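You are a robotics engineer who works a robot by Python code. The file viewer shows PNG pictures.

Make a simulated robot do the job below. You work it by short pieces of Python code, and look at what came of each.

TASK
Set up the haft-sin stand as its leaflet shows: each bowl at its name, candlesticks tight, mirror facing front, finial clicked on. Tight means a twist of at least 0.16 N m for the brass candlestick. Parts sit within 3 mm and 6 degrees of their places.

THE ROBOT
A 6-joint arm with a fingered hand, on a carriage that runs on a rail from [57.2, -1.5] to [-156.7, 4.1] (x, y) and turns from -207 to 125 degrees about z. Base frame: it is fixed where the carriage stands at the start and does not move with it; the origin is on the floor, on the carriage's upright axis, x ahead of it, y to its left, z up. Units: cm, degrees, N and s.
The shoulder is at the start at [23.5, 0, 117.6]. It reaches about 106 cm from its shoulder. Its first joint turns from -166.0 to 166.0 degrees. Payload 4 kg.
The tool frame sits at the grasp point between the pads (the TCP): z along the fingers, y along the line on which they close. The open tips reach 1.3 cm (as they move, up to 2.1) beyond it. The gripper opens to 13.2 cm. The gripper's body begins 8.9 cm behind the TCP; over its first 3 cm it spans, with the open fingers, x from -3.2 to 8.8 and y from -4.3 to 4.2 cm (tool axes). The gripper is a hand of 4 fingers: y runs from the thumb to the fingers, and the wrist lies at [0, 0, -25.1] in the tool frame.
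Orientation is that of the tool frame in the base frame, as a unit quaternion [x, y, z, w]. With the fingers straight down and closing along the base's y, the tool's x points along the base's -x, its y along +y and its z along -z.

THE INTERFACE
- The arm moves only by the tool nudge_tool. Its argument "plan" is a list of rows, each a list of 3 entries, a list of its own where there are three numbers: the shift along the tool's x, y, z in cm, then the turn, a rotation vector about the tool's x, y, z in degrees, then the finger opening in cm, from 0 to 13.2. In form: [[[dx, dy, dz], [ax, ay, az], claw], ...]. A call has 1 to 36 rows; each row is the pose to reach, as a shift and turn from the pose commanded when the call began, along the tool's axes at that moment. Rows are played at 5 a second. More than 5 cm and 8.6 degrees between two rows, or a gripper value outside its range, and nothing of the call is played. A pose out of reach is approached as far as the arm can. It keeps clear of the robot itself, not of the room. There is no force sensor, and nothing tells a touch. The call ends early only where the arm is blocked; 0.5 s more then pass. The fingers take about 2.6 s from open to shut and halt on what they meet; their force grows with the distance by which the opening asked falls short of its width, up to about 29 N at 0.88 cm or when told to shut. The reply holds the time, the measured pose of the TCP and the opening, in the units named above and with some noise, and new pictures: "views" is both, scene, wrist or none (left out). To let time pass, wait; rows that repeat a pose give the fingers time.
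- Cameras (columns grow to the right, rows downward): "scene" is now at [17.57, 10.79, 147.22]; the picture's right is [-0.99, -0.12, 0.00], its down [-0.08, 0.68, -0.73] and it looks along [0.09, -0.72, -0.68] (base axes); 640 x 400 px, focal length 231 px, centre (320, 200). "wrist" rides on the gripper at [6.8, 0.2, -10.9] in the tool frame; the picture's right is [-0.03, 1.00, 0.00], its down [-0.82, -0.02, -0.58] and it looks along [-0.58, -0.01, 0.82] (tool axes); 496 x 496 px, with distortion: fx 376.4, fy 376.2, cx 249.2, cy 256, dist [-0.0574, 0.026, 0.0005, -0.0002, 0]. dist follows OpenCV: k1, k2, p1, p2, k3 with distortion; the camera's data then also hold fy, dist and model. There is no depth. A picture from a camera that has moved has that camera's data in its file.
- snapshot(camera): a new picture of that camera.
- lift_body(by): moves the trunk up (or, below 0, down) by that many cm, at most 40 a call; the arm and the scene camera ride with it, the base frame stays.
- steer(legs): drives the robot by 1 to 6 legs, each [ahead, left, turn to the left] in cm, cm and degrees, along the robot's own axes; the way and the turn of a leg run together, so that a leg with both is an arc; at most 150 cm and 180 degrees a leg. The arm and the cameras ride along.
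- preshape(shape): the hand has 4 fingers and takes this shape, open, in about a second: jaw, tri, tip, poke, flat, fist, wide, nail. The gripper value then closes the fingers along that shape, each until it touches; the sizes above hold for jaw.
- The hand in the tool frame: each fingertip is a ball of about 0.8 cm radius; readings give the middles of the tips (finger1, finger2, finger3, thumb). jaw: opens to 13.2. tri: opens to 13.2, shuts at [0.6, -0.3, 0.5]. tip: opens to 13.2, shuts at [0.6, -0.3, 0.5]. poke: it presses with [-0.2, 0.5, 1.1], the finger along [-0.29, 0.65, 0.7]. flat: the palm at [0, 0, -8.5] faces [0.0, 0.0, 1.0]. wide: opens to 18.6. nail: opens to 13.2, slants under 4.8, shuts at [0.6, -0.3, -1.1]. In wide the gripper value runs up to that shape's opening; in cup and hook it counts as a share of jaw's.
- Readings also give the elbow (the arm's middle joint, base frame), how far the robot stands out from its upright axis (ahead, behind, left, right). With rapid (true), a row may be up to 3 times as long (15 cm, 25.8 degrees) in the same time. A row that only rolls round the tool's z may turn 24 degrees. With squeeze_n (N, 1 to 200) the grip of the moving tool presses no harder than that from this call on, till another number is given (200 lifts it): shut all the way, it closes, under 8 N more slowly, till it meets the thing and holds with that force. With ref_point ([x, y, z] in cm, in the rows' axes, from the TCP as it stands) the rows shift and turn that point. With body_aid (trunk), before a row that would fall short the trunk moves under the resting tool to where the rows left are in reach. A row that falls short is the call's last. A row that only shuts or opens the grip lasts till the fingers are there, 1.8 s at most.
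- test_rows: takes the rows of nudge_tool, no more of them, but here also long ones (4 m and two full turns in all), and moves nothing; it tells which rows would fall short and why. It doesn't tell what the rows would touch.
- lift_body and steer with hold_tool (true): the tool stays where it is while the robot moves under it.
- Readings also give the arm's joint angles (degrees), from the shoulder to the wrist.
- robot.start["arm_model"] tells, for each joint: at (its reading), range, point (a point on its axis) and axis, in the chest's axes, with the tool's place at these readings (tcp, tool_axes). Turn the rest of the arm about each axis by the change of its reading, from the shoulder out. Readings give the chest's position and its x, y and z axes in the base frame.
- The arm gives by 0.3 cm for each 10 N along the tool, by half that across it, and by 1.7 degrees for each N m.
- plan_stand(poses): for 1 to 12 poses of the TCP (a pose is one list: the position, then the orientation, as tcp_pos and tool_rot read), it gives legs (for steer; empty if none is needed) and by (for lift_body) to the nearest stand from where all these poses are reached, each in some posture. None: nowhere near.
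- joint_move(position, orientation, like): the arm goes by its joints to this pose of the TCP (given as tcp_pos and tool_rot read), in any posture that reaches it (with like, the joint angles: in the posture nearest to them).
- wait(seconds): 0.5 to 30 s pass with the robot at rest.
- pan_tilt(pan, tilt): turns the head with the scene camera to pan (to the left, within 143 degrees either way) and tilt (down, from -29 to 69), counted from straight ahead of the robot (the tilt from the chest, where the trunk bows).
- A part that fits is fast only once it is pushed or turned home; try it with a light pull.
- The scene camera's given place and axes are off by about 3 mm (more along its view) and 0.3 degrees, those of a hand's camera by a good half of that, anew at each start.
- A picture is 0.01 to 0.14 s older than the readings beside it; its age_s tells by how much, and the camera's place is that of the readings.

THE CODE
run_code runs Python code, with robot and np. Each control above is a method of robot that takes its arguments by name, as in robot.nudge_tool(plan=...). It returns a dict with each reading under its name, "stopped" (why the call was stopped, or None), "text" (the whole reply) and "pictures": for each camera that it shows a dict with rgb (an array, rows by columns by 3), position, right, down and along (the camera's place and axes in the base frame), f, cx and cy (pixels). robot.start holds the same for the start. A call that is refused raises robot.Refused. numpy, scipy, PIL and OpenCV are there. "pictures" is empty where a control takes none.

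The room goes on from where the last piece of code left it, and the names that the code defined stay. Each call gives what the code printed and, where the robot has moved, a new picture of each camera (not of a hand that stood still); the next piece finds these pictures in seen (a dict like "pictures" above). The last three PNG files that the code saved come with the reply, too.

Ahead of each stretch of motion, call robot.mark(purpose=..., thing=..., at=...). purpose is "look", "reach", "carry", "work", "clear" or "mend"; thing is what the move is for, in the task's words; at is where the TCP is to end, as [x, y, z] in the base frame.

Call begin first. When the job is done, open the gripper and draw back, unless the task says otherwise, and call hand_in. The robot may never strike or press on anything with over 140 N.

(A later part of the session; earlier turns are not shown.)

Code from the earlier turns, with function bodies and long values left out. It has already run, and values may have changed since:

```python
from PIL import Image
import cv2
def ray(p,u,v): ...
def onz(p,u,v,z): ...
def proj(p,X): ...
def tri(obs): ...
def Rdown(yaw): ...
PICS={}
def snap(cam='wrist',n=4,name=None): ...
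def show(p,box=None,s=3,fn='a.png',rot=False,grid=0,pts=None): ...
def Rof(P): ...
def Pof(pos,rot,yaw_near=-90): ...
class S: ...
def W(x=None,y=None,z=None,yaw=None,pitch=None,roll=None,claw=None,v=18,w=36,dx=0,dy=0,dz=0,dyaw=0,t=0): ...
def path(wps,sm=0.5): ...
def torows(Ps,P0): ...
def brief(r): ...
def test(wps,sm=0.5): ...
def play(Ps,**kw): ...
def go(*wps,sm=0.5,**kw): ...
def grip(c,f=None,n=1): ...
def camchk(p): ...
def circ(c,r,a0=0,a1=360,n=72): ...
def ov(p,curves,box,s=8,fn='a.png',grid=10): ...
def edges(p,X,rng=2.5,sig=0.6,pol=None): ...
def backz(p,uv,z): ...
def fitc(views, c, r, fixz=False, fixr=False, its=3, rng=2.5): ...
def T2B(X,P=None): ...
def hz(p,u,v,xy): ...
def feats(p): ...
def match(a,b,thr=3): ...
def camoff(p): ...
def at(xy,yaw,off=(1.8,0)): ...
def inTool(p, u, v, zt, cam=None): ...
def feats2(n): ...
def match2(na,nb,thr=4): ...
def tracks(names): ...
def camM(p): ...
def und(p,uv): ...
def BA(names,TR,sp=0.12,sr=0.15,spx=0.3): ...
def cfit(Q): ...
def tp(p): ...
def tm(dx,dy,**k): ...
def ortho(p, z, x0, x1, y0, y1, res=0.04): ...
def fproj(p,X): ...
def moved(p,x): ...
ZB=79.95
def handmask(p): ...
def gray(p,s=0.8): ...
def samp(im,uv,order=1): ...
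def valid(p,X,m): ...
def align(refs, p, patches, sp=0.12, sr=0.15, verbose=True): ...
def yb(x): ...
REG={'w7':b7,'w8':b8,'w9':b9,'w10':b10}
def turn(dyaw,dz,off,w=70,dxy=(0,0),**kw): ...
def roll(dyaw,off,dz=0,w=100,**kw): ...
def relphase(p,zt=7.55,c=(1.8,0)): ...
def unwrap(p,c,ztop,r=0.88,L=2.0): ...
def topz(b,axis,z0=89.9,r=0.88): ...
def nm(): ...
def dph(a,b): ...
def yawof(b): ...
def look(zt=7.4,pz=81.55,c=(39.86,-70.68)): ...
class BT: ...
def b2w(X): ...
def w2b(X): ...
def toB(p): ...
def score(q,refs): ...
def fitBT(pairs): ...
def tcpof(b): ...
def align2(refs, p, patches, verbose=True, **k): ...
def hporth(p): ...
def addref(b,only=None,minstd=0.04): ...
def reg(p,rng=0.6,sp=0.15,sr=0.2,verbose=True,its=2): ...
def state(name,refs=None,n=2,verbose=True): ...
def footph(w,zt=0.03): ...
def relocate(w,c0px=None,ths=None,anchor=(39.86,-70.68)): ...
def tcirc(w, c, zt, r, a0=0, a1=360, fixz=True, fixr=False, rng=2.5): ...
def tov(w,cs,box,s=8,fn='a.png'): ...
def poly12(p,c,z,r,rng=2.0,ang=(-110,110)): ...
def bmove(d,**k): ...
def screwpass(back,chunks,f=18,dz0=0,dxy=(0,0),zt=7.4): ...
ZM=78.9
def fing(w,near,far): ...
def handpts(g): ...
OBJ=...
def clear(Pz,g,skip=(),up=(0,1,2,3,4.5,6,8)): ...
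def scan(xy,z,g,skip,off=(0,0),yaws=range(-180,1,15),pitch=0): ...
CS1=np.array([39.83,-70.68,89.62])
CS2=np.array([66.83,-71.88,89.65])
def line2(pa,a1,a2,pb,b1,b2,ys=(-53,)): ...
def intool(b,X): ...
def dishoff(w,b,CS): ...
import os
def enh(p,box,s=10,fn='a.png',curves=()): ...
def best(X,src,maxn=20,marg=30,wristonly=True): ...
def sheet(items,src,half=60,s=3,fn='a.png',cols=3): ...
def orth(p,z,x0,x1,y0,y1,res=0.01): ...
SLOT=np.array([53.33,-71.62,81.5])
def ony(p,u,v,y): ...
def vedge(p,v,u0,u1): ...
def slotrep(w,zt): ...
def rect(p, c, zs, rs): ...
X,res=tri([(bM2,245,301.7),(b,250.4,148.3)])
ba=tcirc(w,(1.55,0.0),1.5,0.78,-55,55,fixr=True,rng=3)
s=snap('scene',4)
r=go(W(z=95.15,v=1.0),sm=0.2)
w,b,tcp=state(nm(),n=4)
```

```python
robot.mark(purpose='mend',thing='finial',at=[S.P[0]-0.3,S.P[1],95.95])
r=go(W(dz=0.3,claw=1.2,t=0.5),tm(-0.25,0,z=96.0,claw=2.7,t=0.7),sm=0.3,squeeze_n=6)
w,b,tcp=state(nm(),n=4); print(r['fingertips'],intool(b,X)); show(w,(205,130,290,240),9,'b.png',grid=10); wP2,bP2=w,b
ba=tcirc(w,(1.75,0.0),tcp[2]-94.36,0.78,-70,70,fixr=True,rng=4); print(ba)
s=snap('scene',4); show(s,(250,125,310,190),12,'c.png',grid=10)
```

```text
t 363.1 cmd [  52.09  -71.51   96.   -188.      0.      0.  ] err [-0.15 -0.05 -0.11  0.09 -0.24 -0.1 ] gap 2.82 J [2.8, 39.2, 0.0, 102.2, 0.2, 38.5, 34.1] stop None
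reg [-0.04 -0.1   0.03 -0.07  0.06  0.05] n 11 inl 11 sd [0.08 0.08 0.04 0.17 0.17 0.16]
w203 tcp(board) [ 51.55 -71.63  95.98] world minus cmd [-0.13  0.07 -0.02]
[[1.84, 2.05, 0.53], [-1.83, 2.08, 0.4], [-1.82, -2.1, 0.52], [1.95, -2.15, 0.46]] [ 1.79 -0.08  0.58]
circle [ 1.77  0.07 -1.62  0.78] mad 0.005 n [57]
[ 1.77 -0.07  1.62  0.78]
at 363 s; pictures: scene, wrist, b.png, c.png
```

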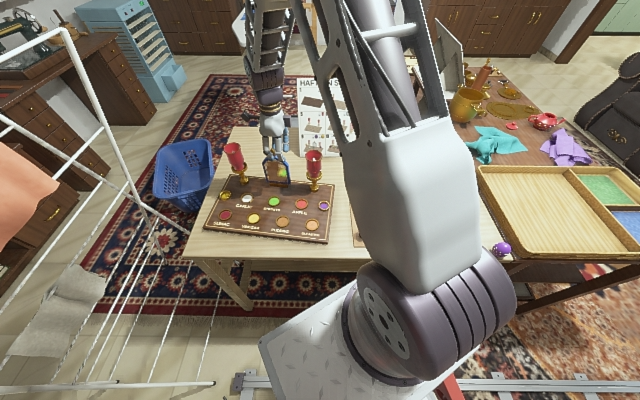

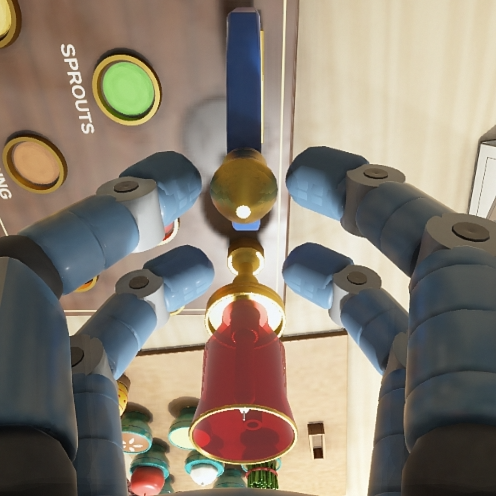

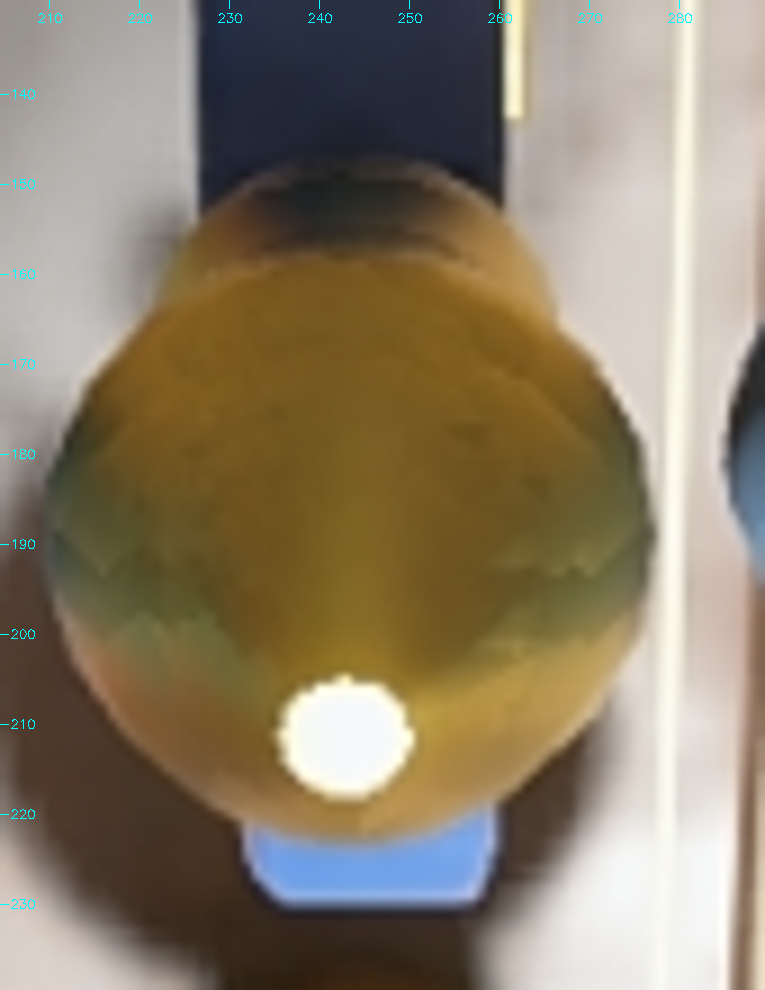

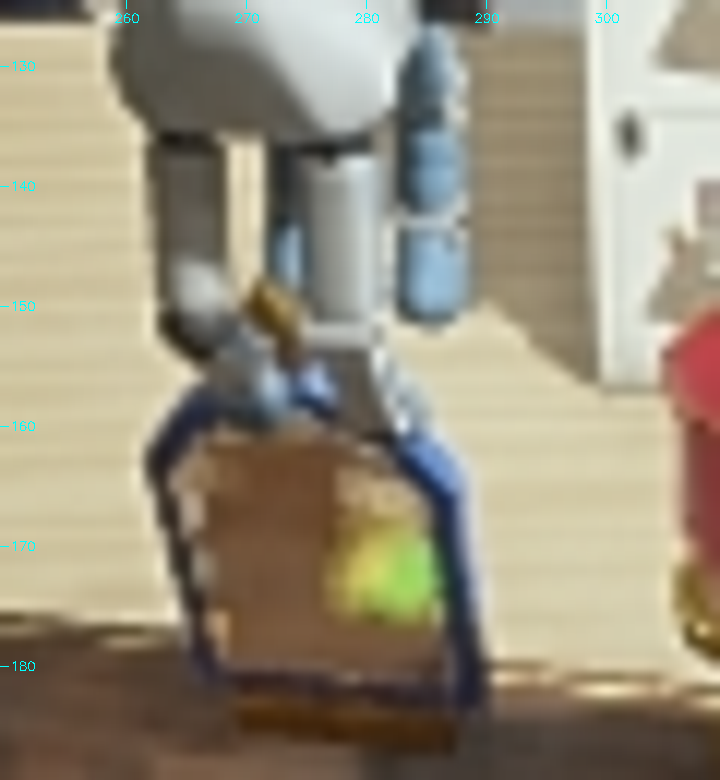

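```python
robot.mark(purpose='work',thing='finial',at=[S.P[0],S.P[1],96.5])
d=Rof(S.P).apply([0.0,-0.08,0]); P1=S.P+np.r_[d,0,0,0]
r=play(np.array([np.r_[P1,2.4]]+[np.r_[P1,0]]*4),squeeze_n=6); print(r['fingertips'])
wa,ba_,tcpa=state(nm(),n=3)
r=go(W(dz=0.6,v=1.2),sm=0.2)
w,b,tcp=state(nm(),n=3); print(r['fingertips'])
def pair(ps,box,s,fn):
    T_=[]
    for p in ps: show(p,box,s,'t.png',grid=10); T_.append(np.array(Image.open('t.png')))
    Image.fromarray(np.hstack(T_)).save(fn); os.remove('t.png')
pair([wa,w],(205,0,290,240),4,'b.png')
s2=snap('scene',4); pair([s,s2],(255,135,300,192),12,'c.png')
```

```text
t 365.0 cmd [  52.1   -71.43   96.   -188.      0.      0.  ] err [-0.16 -0.02 -0.03  0.09 -0.24 -0.1 ] gap 1.43 J [2.7, 39.1, 0.0, 102.4, 0.2, 38.4, 34.2] stop None
[[1.74, 1.33, 0.34], [-1.76, 0.72, 0.5], [-1.84, -0.65, 0.46], [1.92, -1.84, 0.49]]
reg [-0.02 -0.05 -0.12 -0.07  0.03  0.02] n 11 inl 11 sd [0.08 0.08 0.04 0.17 0.17 0.16]
w204 tcp(board) [ 51.52 -71.52  95.98] world minus cmd [-0.16  0.1  -0.02]
t 366.0 cmd [  52.1   -71.43   96.6  -188.      0.      0.  ] err [-0.17 -0.   -0.17  0.09 -0.12 -0.11] gap 0.97 J [2.7, 38.6, 0.0, 102.4, 0.1, 39.0, 34.3] stop None
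reg [ 0.02 -0.05 -0.02 -0.04  0.   -0.01] n 11 inl 11 sd [0.09 0.08 0.04 0.16 0.16 0.16]
w205 tcp(board) [ 51.5  -71.51  96.5 ] world minus cmd [-0.18  0.11 -0.1 ]
[[1.76, 1.23, 0.35], [-1.83, 0.59, 0.46], [-1.77, -0.51, 0.47], [1.92, -1.61, 0.55]]
at 366 s; pictures: scene, wrist, b.png, c.png
```

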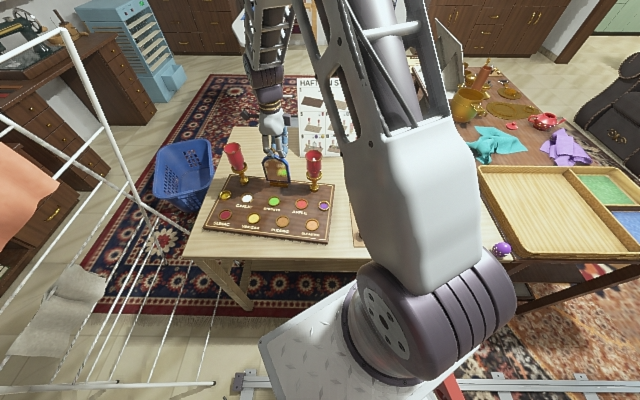

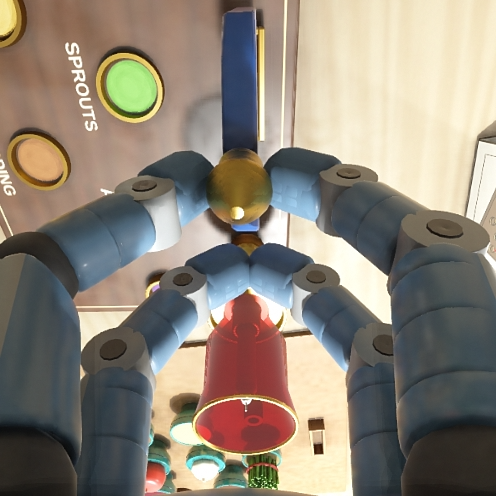

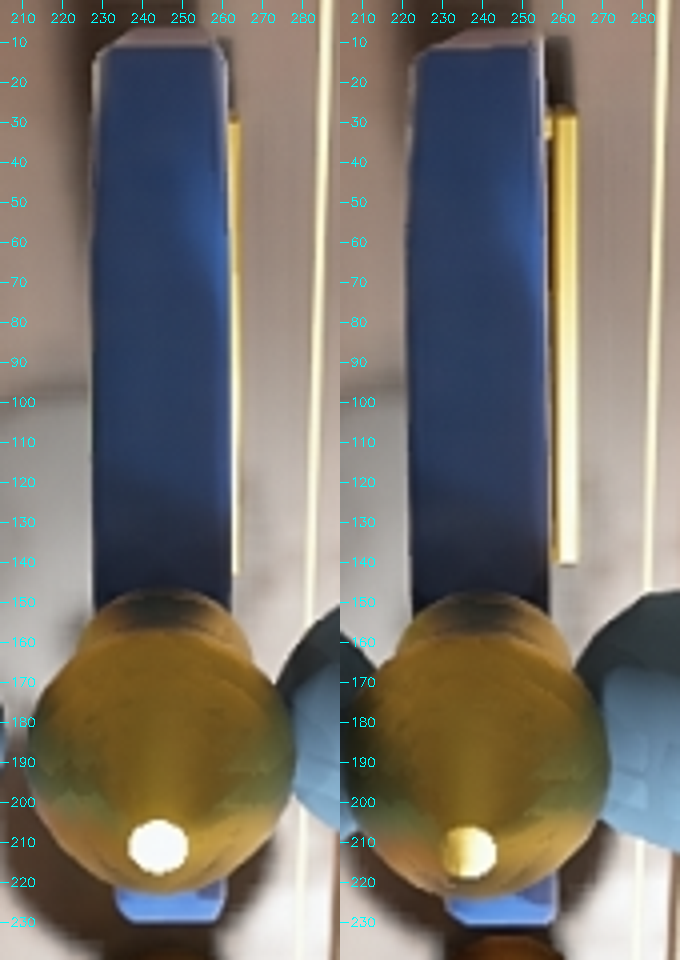

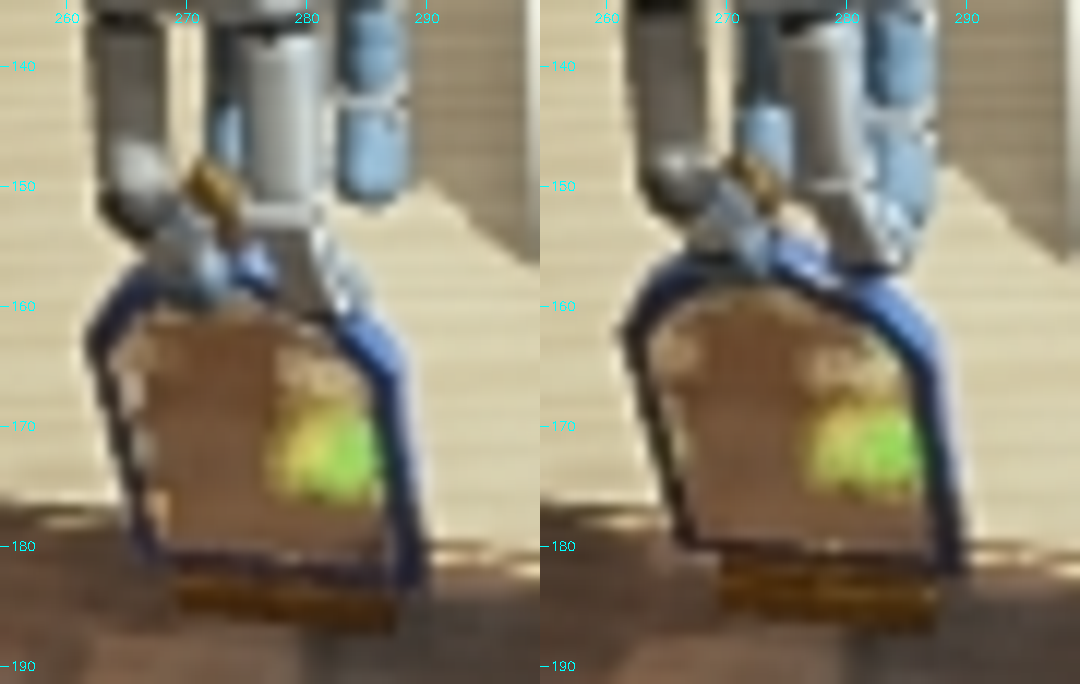

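```python
r=go(tm(0,0.15,z=95.8,v=1.2),sm=0.2)
w,b,tcp=state(nm(),n=3); print(r['fingertips'])
pair([wa,w],(205,0,290,240),4,'b.png')
s2=snap('scene',4); pair([s,s2],(255,135,300,192),12,'c.png')
# ring positions in the board frame
cand={'apple':(43.7,-63.2),'sprouts':(53.8,-63.7),'garlic':(63.9,-64.1),'oleaster':(39.2,-55),'pudding':(49.2,-55.4),'vinegar':(59.2,-55.8),'sumac':(69.3,-56.2),'eggP':(35.8,-62.7),'eggY':(71.7,-64.4)}
for k,c in cand.items(): print(k,[(t[1],t[0]) for t in best([c[0],c[1],80.5],REG,14,40)])
```

```text
t 367.4 cmd [  52.08  -71.58   95.8  -188.      0.      0.  ] err [-0.11  0.06 -0.14  0.09 -0.24 -0.1 ] gap 1.02 J [2.8, 39.3, 0.0, 102.2, 0.2, 38.4, 34.1] stop None
reg [-0.11 -0.03  0.08  0.01  0.13  0.05] n 11 inl 11 sd [0.08 0.08 0.04 0.17 0.17 0.16]
w206 tcp(board) [ 51.55 -71.69  95.81] world minus cmd [-0.12  0.07  0.01]
[[1.76, 1.23, 0.35], [-1.83, 0.59, 0.46], [-1.77, -0.51, 0.47], [1.85, -1.51, 0.44]]
apple [('w111', 18.9), ('w110', 19.2), ('w112', 19.2), ('w113', 19.2), ('w114', 19.4), ('w20', 21.7), ('w153', 22.0), ('w23', 22.5), ('w27', 22.5), ('w24', 22.5), ('w17', 22.9), ('w18', 22.9), ('w13', 23.2), ('w105', 23.2)]
sprouts [('w145', 24.6), ('w144', 24.7), ('w193', 24.8), ('w194', 24.8), ('w114', 25.0), ('w192', 26.5), ('w191', 27.1), ('w202', 27.6), ('w201', 27.8), ('w23', 27.9), ('w206', 27.9), ('w24', 28.0), ('w203', 28.0), ('w204', 28.0)]
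garlic [('w144', 19.1), ('w145', 19.2), ('w132', 21.2), ('w142', 22.7), ('w135', 22.8), ('w123', 22.9), ('w121', 23.0), ('w122', 23.0), ('w126', 23.0), ('w129', 23.0), ('w160', 23.1), ('w120', 23.5), ('w159', 24.5), ('w158', 25.8)]
oleaster [('w114', 24.6), ('w112', 25.1), ('w113', 25.1), ('w111', 25.3), ('w110', 25.6), ('w22', 27.2), ('w108', 27.6), ('w27', 27.8), ('w109', 28.0), ('w13', 28.5), ('w107', 28.5), ('w116', 32.7), ('w193', 35.2), ('w194', 35.2)]
pudding [('w111', 26.8), ('w110', 27.1), ('w105', 29.7), ('w106', 29.7), ('w21', 29.8), ('w28', 29.8), ('w22', 30.0), ('w107', 30.0), ('w16', 30.1), ('w108', 30.3), ('w15', 30.4), ('w14', 30.7), ('w109', 30.8), ('w199', 33.6)]
vinegar [('w159', 30.5), ('w158', 31.5), ('w161', 32.4), ('w23', 34.4), ('w24', 34.4), ('w17', 34.6), ('w18', 34.6), ('w146', 34.8), ('w181', 34.8), ('w8', 34.9), ('w105', 35.2), ('w106', 35.2), ('w21', 35.3), ('w28', 35.3)]
sumac [('w144', 24.5), ('w145', 24.7), ('w120', 27.9), ('w123', 28.1), ('w121', 28.2), ('w122', 28.2), ('w142', 28.2), ('w135', 28.3), ('w126', 28.4), ('w129', 28.4), ('w146', 32.7), ('w180', 37.4), ('w8', 41.9), ('w23', 42.0)]
eggP [('w114', 18.0), ('w112', 18.7), ('w113', 18.7), ('w111', 19.2), ('w110', 19.5), ('w105', 22.0), ('w106', 22.0), ('w28', 22.2), ('w21', 22.3), ('w22', 22.3), ('w108', 22.5), ('w16', 22.6), ('w109', 22.8), ('w15', 23.0)]
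eggY [('w144', 17.8), ('w145', 18.0), ('w160', 21.0), ('w159', 22.5), ('w124', 22.7), ('w142', 23.8), ('w135', 23.9), ('w158', 23.9), ('w126', 24.0), ('w129', 24.0), ('w120', 24.6), ('w121', 24.7), ('w122', 24.7), ('w123', 24.7)]
at 367 s; pictures: scene, wrist, b.png, c.png
```

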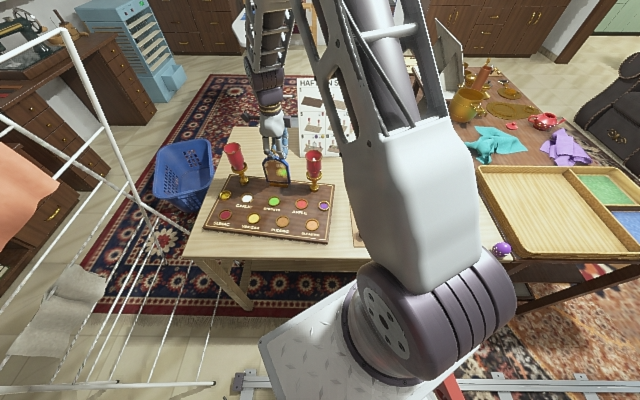

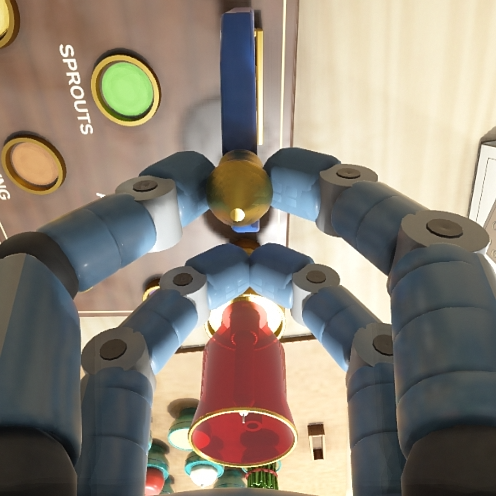

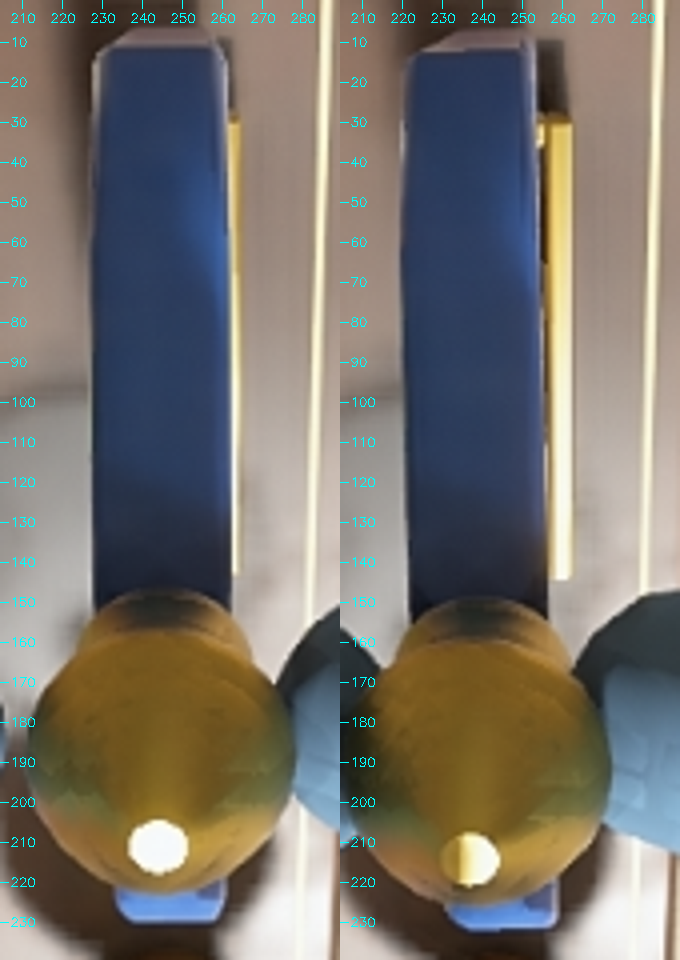

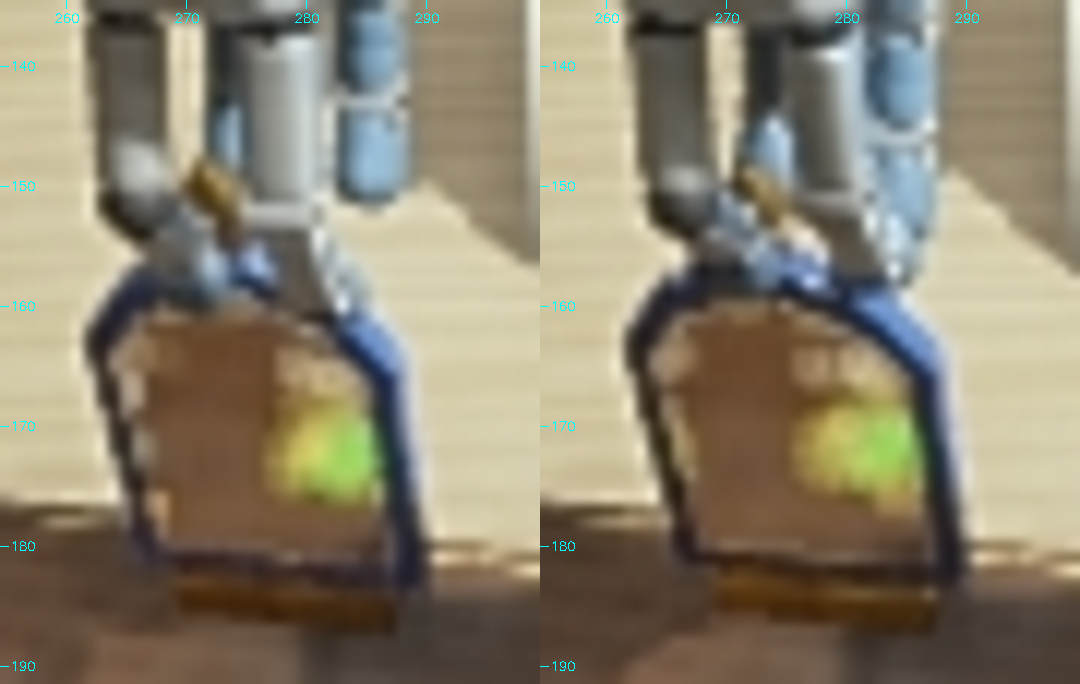

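```python
REGk={'apple':['w185','w186','w187','w116','w109','w17','w153','w154'],'sprouts':['w193','w191','w198','w203'],'garlic':['w174','w180','w181','w182'],'oleaster':['w185','w186','w116','w109'],'pudding':['w198','w199','w203','w109'],'vinegar':['w180','w181','w174','w161'],'sumac':['w180','w146','w144'],'eggP':['w185','w166','w109','w116'],'eggY':['w180','w144','w146','w161']}
rows=[]
for k,c in cand.items():
    t=[]
    for n_ in REGk[k][:4]:
        o=ortho(REG[n_],80.55 if not k.startswith('egg') else 81.25,c[0]-3,c[0]+3,c[1]-3,c[1]+3,0.03)[:200,:200].copy(); cv2.putText(o,k+' '+n_,(2,14),0,0.45,(0,255,255),1); cv2.circle(o,(100,100),73,(255,0,255),1); t.append(o)
    while len(t)<4: t.append(np.zeros_like(t[0]))
    rows.append(np.hstack(t))
Image.fromarray(np.vstack(rows[:5])).save('a.png'); Image.fromarray(np.vstack(rows[5:])).save('b.png')
```

```text
at 367 s; pictures: a.png, b.png
```

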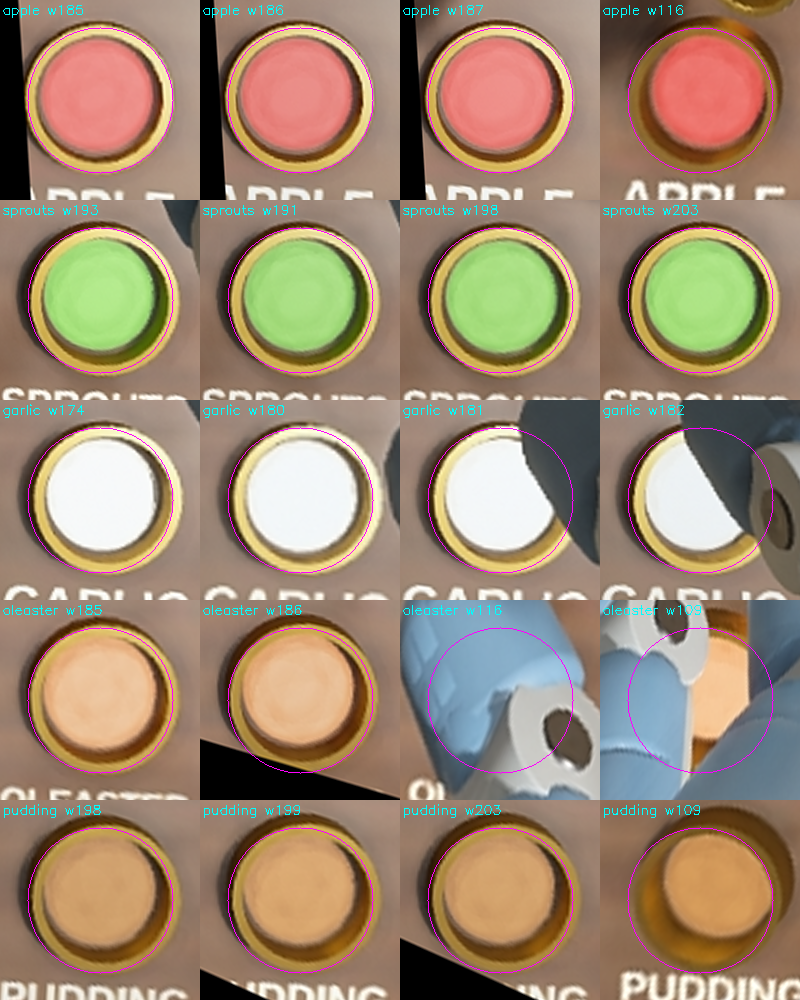

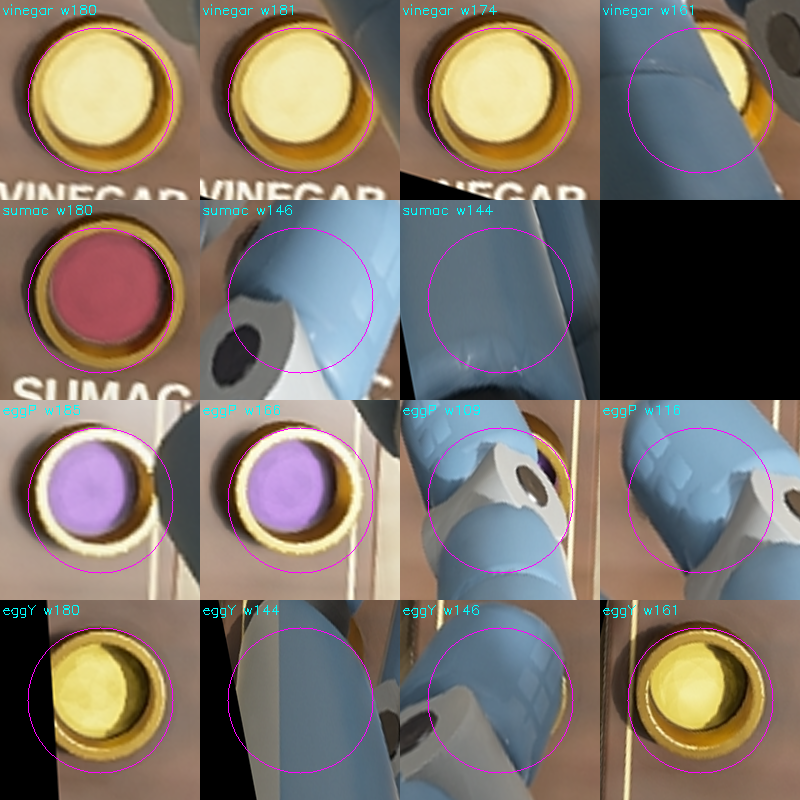

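```python
def away(p,c,half=75):
    d=np.array(c[:2])-np.array(p['position'])[:2]; a=np.degrees(np.arctan2(d[1],d[0])); return (p,a-half,a+half)
def toward(p,c,half=75):
    q,a0,a1=away(p,c,half); return (q,a0+180,a1+180)
good={'apple':['w185','w186','w187','w116'],'sprouts':['w193','w191','w198','w203'],'garlic':['w174','w180'],'oleaster':['w185','w186'],'pudding':['w198','w199','w203','w109'],'vinegar':['w180','w174'],'sumac':['w180'],'eggP':['w185','w166'],'eggY':['w161']}
init={'apple':(43.66,-63.27),'sprouts':(53.65,-63.68),'garlic':(63.68,-64.13),'oleaster':(39.03,-55.1),'pudding':(49.03,-55.5),'vinegar':(59.02,-55.9),'sumac':(69.02,-56.35),'eggP':(35.85,-62.92),'eggY':(71.65,-64.55)}
RING={}
for k,c in init.items():
    egg=k.startswith('egg')
    print(k)
    d_=fitc([away(REG[n],c,90) for n in good[k]],[*c,80.0],1.45 if egg else 1.72,fixz=True,rng=2)
    o_=fitc([away(REG[n],c,100) for n in good[k]],[*c,81.2 if egg else 80.6],1.93 if egg else 2.25,fixz=True,rng=2)
    i_=fitc([toward(REG[n],c,70) for n in good[k]],[*c,81.2 if egg else 80.6],1.55 if egg else 1.85,fixz=True,fixr=True,rng=2)
    RING[k]=(d_,o_,i_)
```

```text
apple
circle [ 43.75 -63.09  80.     1.68] mad 0.03 n [69, 64, 65, 72]
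circle [ 43.7  -63.22  80.6    2.18] mad 0.019 n [68, 72, 71, 63]
circle [ 43.76 -63.33  80.6    1.85] mad 0.012 n [72, 72, 72, 41]
sprouts
circle [ 53.67 -63.64  80.     1.69] mad 0.008 n [72, 72, 72, 72]
circle [ 53.67 -63.68  80.6    2.21] mad 0.007 n [72, 72, 72, 72]
circle [ 53.73 -63.76  80.6    1.85] mad 0.012 n [70, 72, 72, 71]
garlic
circle [ 63.69 -64.11  80.     1.7 ] mad 0.009 n [64, 72]
circle [ 63.68 -64.13  80.6    2.21] mad 0.009 n [72, 71]
circle [ 63.64 -64.16  80.6    1.85] mad 0.027 n [72, 71]
oleaster
circle [ 39.09 -55.01  80.     1.69] mad 0.028 n [72, 72]
circle [ 39.1  -55.06  80.6    2.21] mad 0.016 n [72, 47]
circle [ 39.08 -55.14  80.6    1.85] mad 0.031 n [68, 70]
pudding
circle [ 49.02 -55.4   80.     1.69] mad 0.023 n [72, 72, 72, 72]
circle [ 49.01 -55.46  80.6    2.19] mad 0.02 n [72, 72, 62, 64]
circle [ 49.02 -55.56  80.6    1.85] mad 0.025 n [67, 72, 67, 58]
vinegar
circle [ 59.07 -55.9   80.     1.69] mad 0.011 n [72, 72]
circle [ 59.06 -55.94  80.6    2.21] mad 0.011 n [72, 72]
circle [ 59.11 -55.99  80.6    1.85] mad 0.019 n [61, 68]
sumac
circle [ 69.07 -56.3   80.     1.7 ] mad 0.017 n [67]
circle [ 69.02 -56.4   80.6    2.21] mad 0.008 n [72]
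circle [ 69.05 -56.46  80.6    1.85] mad 0.015 n [72]
eggP
circle [ 36.01 -62.72  80.     1.38] mad 0.036 n [51, 62]
circle [ 35.83 -62.97  81.2    1.91] mad 0.016 n [55, 70]
circle [ 35.86 -62.98  81.2    1.55] mad 0.016 n [72, 72]
eggY
circle [ 71.7  -64.67  80.     1.65] mad 0.02 n [54]
circle [ 71.69 -64.56  81.2    1.93] mad 0.009 n [72]
circle [ 71.7  -64.57  81.2    1.55] mad 0.011 n [69]
at 367 s; pictures: none, as the robot has not moved
```

```python
RB={'apple':(43.69,-63.25),'sprouts':(53.68,-63.68),'garlic':(63.67,-64.12),'oleaster':(39.06,-55.06),'pudding':(49.04,-55.49),'vinegar':(59.04,-55.93),'sumac':(69.03,-56.37),'eggP':(35.85,-62.95),'eggY':(71.68,-64.54)}
print({k:(np.round(v[0],2).tolist(),v[1]) for k,v in OBJ.items()})
LAL=[(0,1.6),(1.2,1.6),(1.6,1.0),(7,1.4),(7.3,2.85),(8.4,2.85),(8.5,1.5),(10.9,2.55),(14.5,2.5),(16.6,2.85)]
OBJ['CS1']=(b2w([CS1[0],CS1[1],ZB]),LAL); OBJ['CS2']=(b2w([CS2[0],CS2[1],ZB]),LAL)
ux=np.array([np.cos(np.radians(-2.47)),np.sin(np.radians(-2.47)),0])
for i,s_ in enumerate(np.linspace(-4,4,9)): OBJ['MIR%d'%i]=(b2w(np.array([SLOT[0],SLOT[1],ZB])+ux*s_),[(0,0.7),(17.6 if s_==0 else 14.4-abs(s_)*0.6,0.8)])
Y=range(-270,1,15)
for k in ('sprouts','garlic','apple'):
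    print(k,'pick'); scan(OBJ[k][0],82.0,5.8,(k,),yaws=Y)
    print(k,'place'); scan(b2w([*RB[k],0]),83.05,5.8,(k,),yaws=Y)
sheet([t for t in best([7.85,-58.3,81.5],PICS,40,45) if t[1] in('w177','w178','w162','w166','w198','w199')],PICS,half=55,s=4,fn='a.png')
```

```text
{'eggY': ([23.95, -50.3, 78.9], [(0, 1.8), (1, 1.8), (2.5, 2.1), (4, 1.8), (5.6, 0.6)]), 'pudding': ([16.0, -50.3, 78.9], [(0, 1.5), (0.9, 1.5), (1.8, 2.3), (2.6, 2.72), (3.5, 2.72)]), 'vinegar': ([15.95, -58.2, 78.9], [(0, 1.5), (0.9, 1.5), (1.8, 2.3), (2.6, 2.72), (3.5, 2.72)]), 'apple': ([7.9, -50.3, 78.9], [(0, 1.5), (0.9, 1.5), (1.8, 2.3), (2.6, 2.72), (3.5, 2.72), (3.6, 2.2), (5.5, 2.0), (6.2, 1.0)]), 'garlic': ([7.85, -58.3, 78.9], [(0, 1.5), (0.9, 1.5), (1.8, 2.3), (2.6, 2.72), (3.5, 2.72), (3.6, 1.8), (5, 1.6), (5.8, 0.3)]), 'sprouts': ([7.8, -66.0, 78.9], [(0, 1.5), (0.9, 1.5), (1.8, 2.3), (2.6, 2.72), (3.5, 2.72), (3.6, 2.1), (8, 2.3)]), 'oleaster': ([-1.3, -60.1, 78.9], [(0, 1.5), (0.9, 1.5), (1.8, 2.3), (2.6, 2.72), (3.5, 2.72), (4, 2)]), 'sumac': ([-1.5, -48.1, 78.9], [(0, 1.5), (0.9, 1.5), (1.8, 2.3), (2.6, 2.72), (3.5, 2.72)]), 'eggP': ([-17.2, -43.8, 78.25], [(0, 1.8), (1, 1.8), (2.5, 2.1), (4, 1.8), (5.6, 0.6)]), 'cand1h': ([15.9, -66.0, 78.9], [(0, 1.35), (2.3, 1.35)]), 'cand2h': ([-0.2, -66.0, 78.9], [(0, 1.35), (2.3, 1.35)]), 'mholdA': ([5.0, -73.5, 78.9], [(0, 1.3), (1.5, 1.3)]), 'mholdB': ([10.0, -73.5, 78.9], [(0, 1.3), (1.5, 1.3)])}
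sprouts pick
-270 (2.15, 'cand2h'); -255 (1.56, 'cand2h'); -240 (1.17, 'garlic'); -225 (0.17, 'garlic'); -210 (-0.45, 'garlic'); -195 (-0.42, 'garlic'); -180 (0.19, 'garlic'); -165 (-0.44, 'garlic'); -150 (-0.44, 'garlic'); -135 (0.21, 'garlic'); -120 (1.22, 'garlic'); -105 (1.56, 'cand2h'); -90 (2.15, 'cand2h'); -75 (1.56, 'cand2h'); -60 (1.17, 'garlic'); -45 (0.17, 'garlic'); -30 (-0.45, 'garlic'); -15 (-0.42, 'garlic'); 0 (0.19, 'garlic'); 
sprouts place
-270 (-1.0, 'MIR4'); -255 (-0.8, 'MIR6'); -240 (-0.28, 'MIR7'); -225 (1.02, 'MIR2'); -210 (0.76, 'MIR4'); -195 (0.86, 'MIR5'); -180 (0.82, 'MIR3'); -165 (0.79, 'MIR4'); -150 (1.05, 'MIR6'); -135 (1.67, 'MIR7'); -120 (2.61, 'MIR6'); -105 (3.28, 'MIR7'); -90 (3.2, 'MIR1'); -75 (2.51, 'MIR0'); -60 (1.6, 'MIR1'); -45 (1.02, 'MIR2'); -30 (0.76, 'MIR4'); -15 (0.86, 'MIR5'); 0 (0.82, 'MIR3'); 
garlic pick
-270 (0.44, 'vinegar'); -255 (-0.12, 'vinegar'); -240 (-0.13, 'vinegar'); -225 (0.18, 'sprouts'); -210 (-0.68, 'sprouts'); -195 (-0.88, 'sprouts'); -180 (-0.16, 'sprouts'); -165 (-0.89, 'sprouts'); -150 (-0.64, 'sprouts'); -135 (0.22, 'sprouts'); -120 (-0.09, 'vinegar'); -105 (-0.15, 'vinegar'); -90 (0.44, 'vinegar'); -75 (-0.12, 'vinegar'); -60 (-0.13, 'vinegar'); -45 (0.18, 'sprouts'); -30 (-0.68, 'sprouts'); -15 (-0.88, 'sprouts'); 0 (-0.16, 'sprouts'); 
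garlic place
-270 (-1.0, 'CS2'); -255 (-1.0, 'CS2'); -240 (-1.0, 'CS2'); -225 (-1.0, 'CS2'); -210 (0.49, 'CS2'); -195 (-0.53, 'CS2'); -180 (-0.82, 'CS2'); -165 (-0.19, 'CS2'); -150 (-0.77, 'CS2'); -135 (-0.65, 'CS2'); -120 (0.29, 'CS2'); -105 (0.92, 'CS2'); -90 (1.73, 'CS2'); -75 (2.03, 'CS2'); -60 (1.8, 'CS2'); -45 (1.06, 'CS2'); -30 (0.49, 'CS2'); -15 (-0.53, 'CS2'); 0 (-0.82, 'CS2'); 
apple pick
-270 (0.48, 'pudding'); -255 (-0.13, 'pudding'); -240 (-0.11, 'pudding'); -225 (0.43, 'garlic'); -210 (-0.18, 'garlic'); -195 (-0.15, 'garlic'); -180 (0.42, 'garlic'); -165 (-0.17, 'garlic'); -150 (-0.17, 'garlic'); -135 (0.47, 'garlic'); -120 (-0.11, 'pudding'); -105 (-0.13, 'pudding'); -90 (0.48, 'pudding'); -75 (-0.13, 'pudding'); -60 (-0.11, 'pudding'); -45 (0.43, 'garlic'); -30 (-0.18, 'garlic'); -15 (-0.15, 'garlic'); 0 (0.42, 'garlic'); 
apple place
-270 (-0.46, 'CS1'); -255 (0.14, 'CS1'); -240 (-0.73, 'CS1'); -225 (-0.72, 'CS1'); -210 (-0.31, 'CS1'); -195 (-0.85, 'CS1'); -180 (-0.43, 'CS1'); -165 (0.53, 'CS1'); -150 (1.15, 'CS1'); -135 (1.85, 'CS1'); -120 (2.03, 'CS1'); -105 (1.65, 'CS1'); -90 (0.83, 'CS1'); -75 (0.14, 'CS1'); -60 (-0.73, 'CS1'); -45 (-0.72, 'CS1'); -30 (-0.31, 'CS1'); -15 (-0.85, 'CS1'); 0 (-0.43, 'CS1');
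at 367 s; pictures: a.png
```

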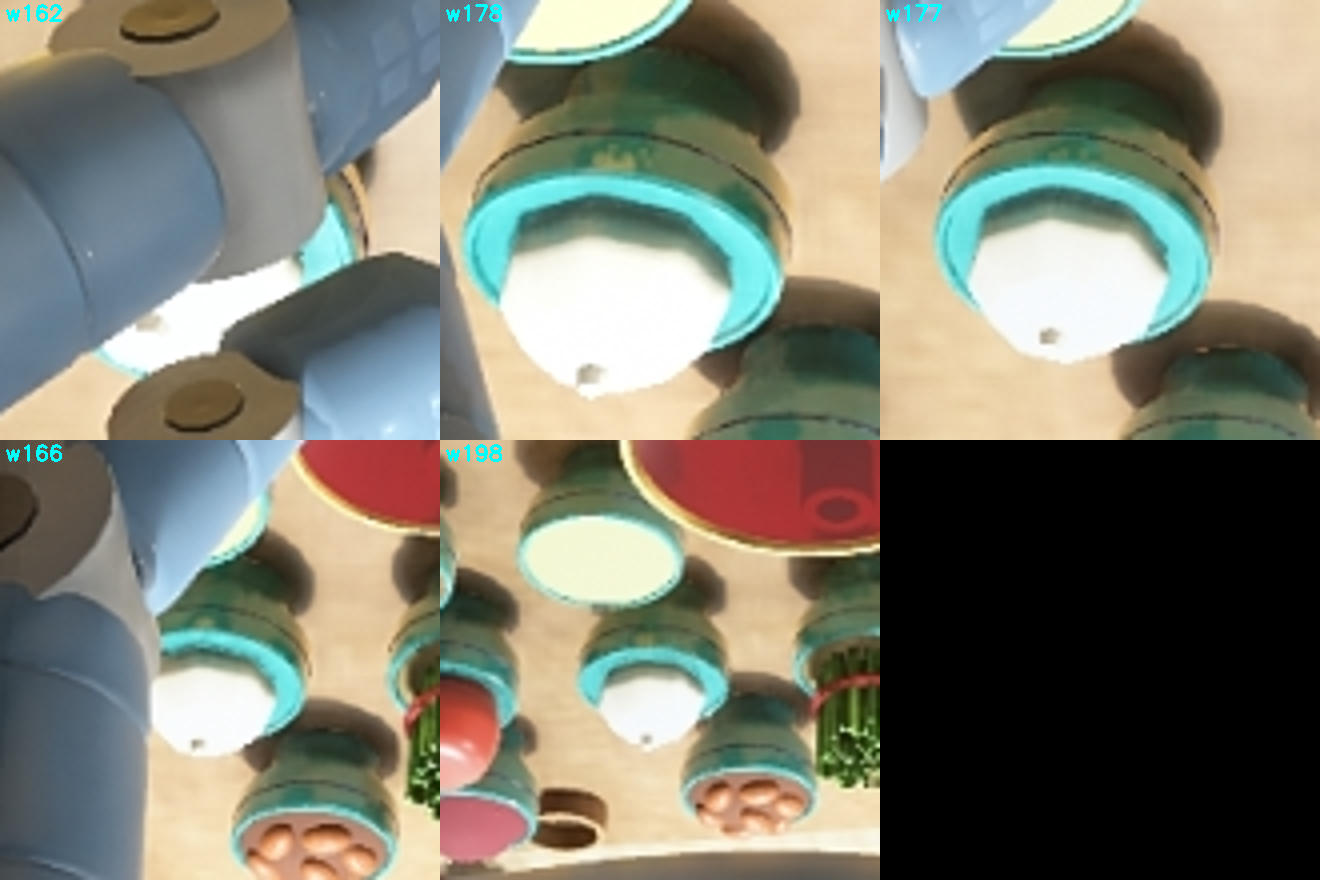

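```python
robot.mark(purpose='clear',thing='finial',at=[52.1,-71.6,100])
r=go(W(dz=-0.2,t=0.3),W(dz=0.15,claw=3.4,t=0.8),sm=0.1)
c=OBJ['sprouts'][0]
robot.mark(purpose='reach',thing='sprouts bowl',at=[c[0],c[1],82.0])
r=go(W(z=99.8,v=10),W(x=49,y=-70,z=101,yaw=-182,v=14),W(x=30,y=-67,z=100,yaw=-140,claw=6,v=20,w=38),W(x=c[0]+1.5,y=c[1],z=92,yaw=-98,claw=6.6,v=20,w=38),W(x=c[0],y=c[1],z=89,yaw=-94,v=12),W(z=85.2,v=7),sm=0.6)
w=snap('wrist',3,nm()); show(w,None,2,'a.png',grid=50); print(tcpof(w))
s=snap('scene',4); show(s,(215,135,345,200),8,'c.png',grid=10)
```

```text
t 369.9 cmd [  52.08  -71.58   95.75 -188.      0.      0.  ] err [ 0.01 -0.02  0.17  0.09 -0.24 -0.1 ] gap 3.22 J [2.7, 39.4, 0.0, 102.0, 0.2, 38.5, 34.2] stop None
t 374.6 cmd [  7.8 -66.   85.2 -94.    0.    0. ] err [-0.21  0.12 -0.08  0.03  0.16 -0.17] gap 6.5 J [52.3, 45.4, 0.0, 115.8, 0.5, 18.6, -109.6] stop None
[  7.55 -65.85  85.1 ]
at 375 s; pictures: scene, wrist, a.png, c.png
```

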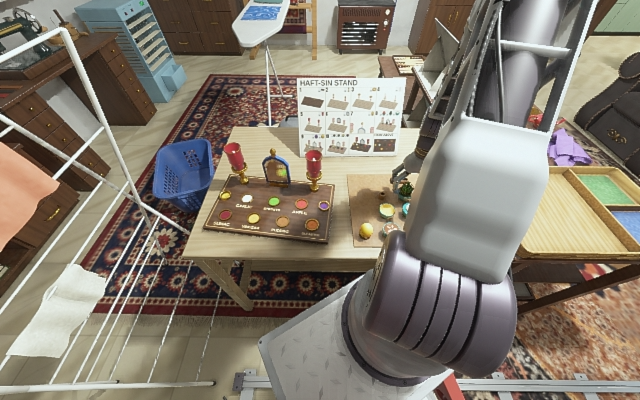

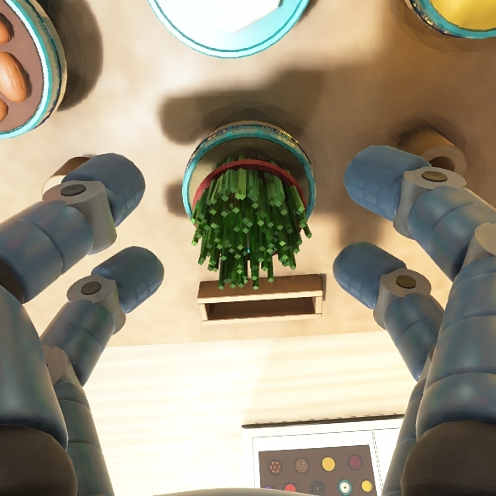

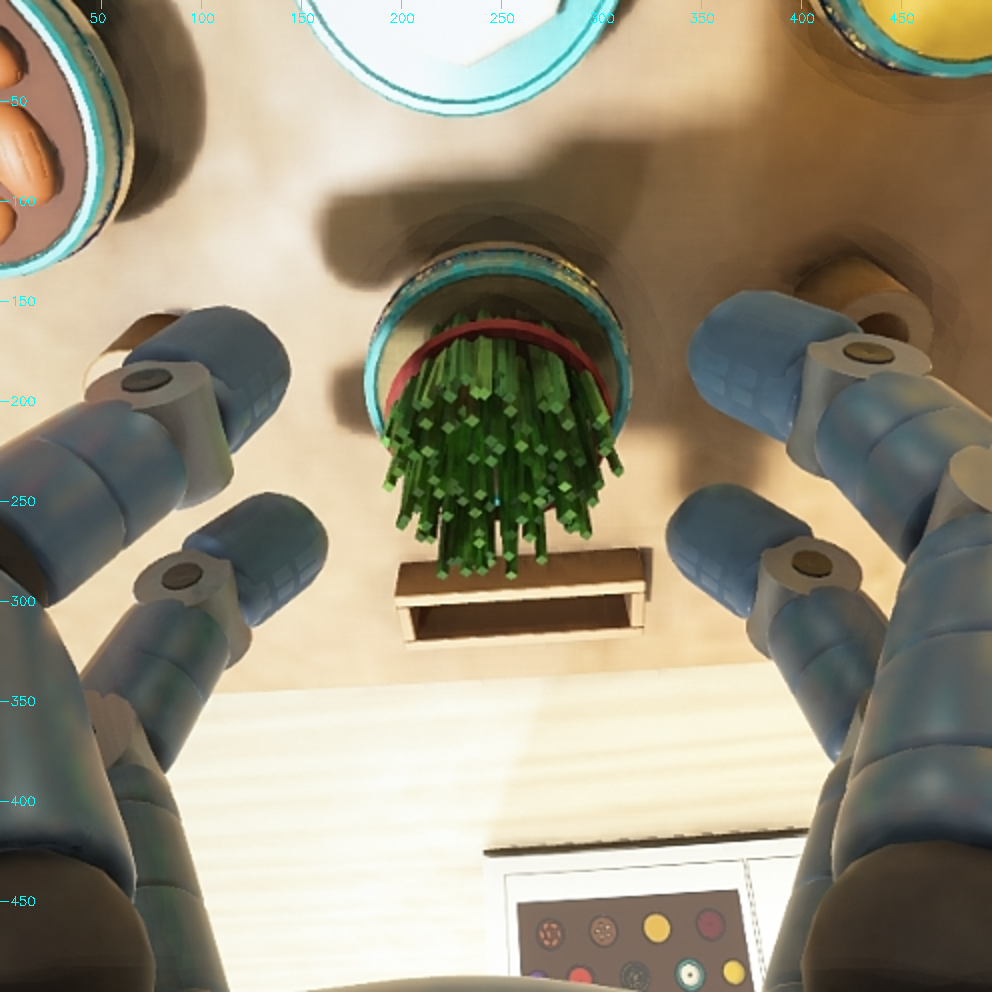

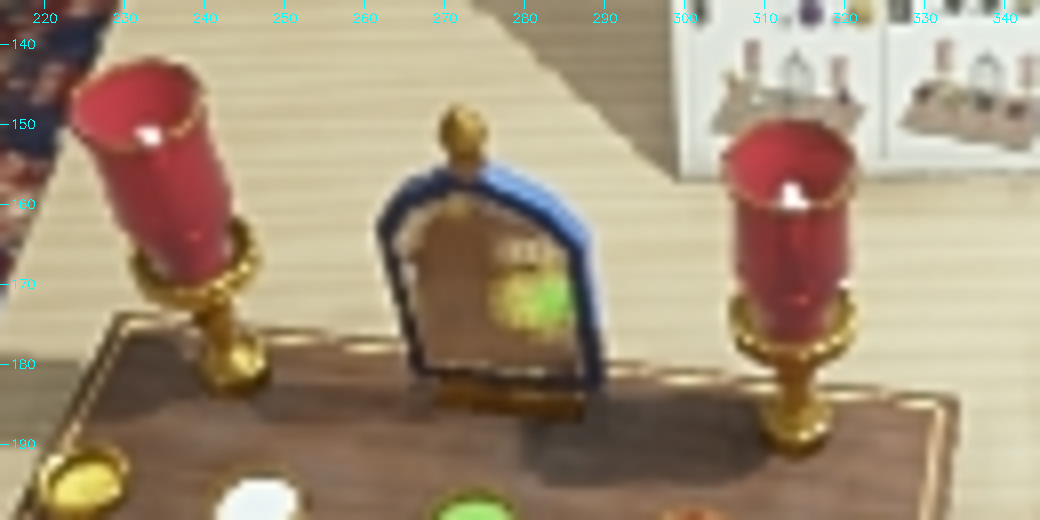

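```python
zt=85.12-82.4
ri=tcirc(w,(0.2,0.05),zt,2.42,-80,80,rng=2.5); print(ri)
ro=tcirc(w,(0.2,0.05),zt+0.85,2.72,-70,70,rng=2.5); print(ro)
print(inTool(w,181.8,190,zt),inTool(w,315.8,190,zt),inTool(w,248,137.5,zt),inTool(w,248,130,zt))
tov(w,[ri,ro],(170,110,330,260),6,'a.png')
C_=OBJ['garlic'][0]
zs=np.arange(ZM+5,ZM-1,-0.0125); rs=np.arange(-3.5,3.5,0.0125)
o=rect(PICS['w178'],OBJ['oleaster'][0],zs,rs).copy()
for z in np.arange(0,5,0.5): Y_=int((5-z)/0.0125); cv2.line(o,(0,Y_),(560,Y_),(0,255,255),1); cv2.putText(o,'%.1f'%z,(2,Y_-3),0,0.4,(255,0,0),1)
for r_ in (-3,-2,-1,0,1,2,3): X_=int((r_+3.5)/0.0125); cv2.line(o,(X_,0),(X_,800),(0,255,255),1)
Image.fromarray(o).resize((1120,960)).save('b.png')
```

```text
circle [ 0.31 -0.03 -2.72  2.37] mad 0.012 n [58]
[0.31 0.03 2.72 2.37]
circle [ 0.32 -0.04 -3.57  2.57] mad 0.01 n [65]
[0.32 0.05 3.57 2.57]
[ 0.49 -2.58  2.72] [0.35 2.71 2.72] [2.5  0.09 2.72] [2.77 0.1  2.72]
at 375 s; pictures: a.png, b.png
```

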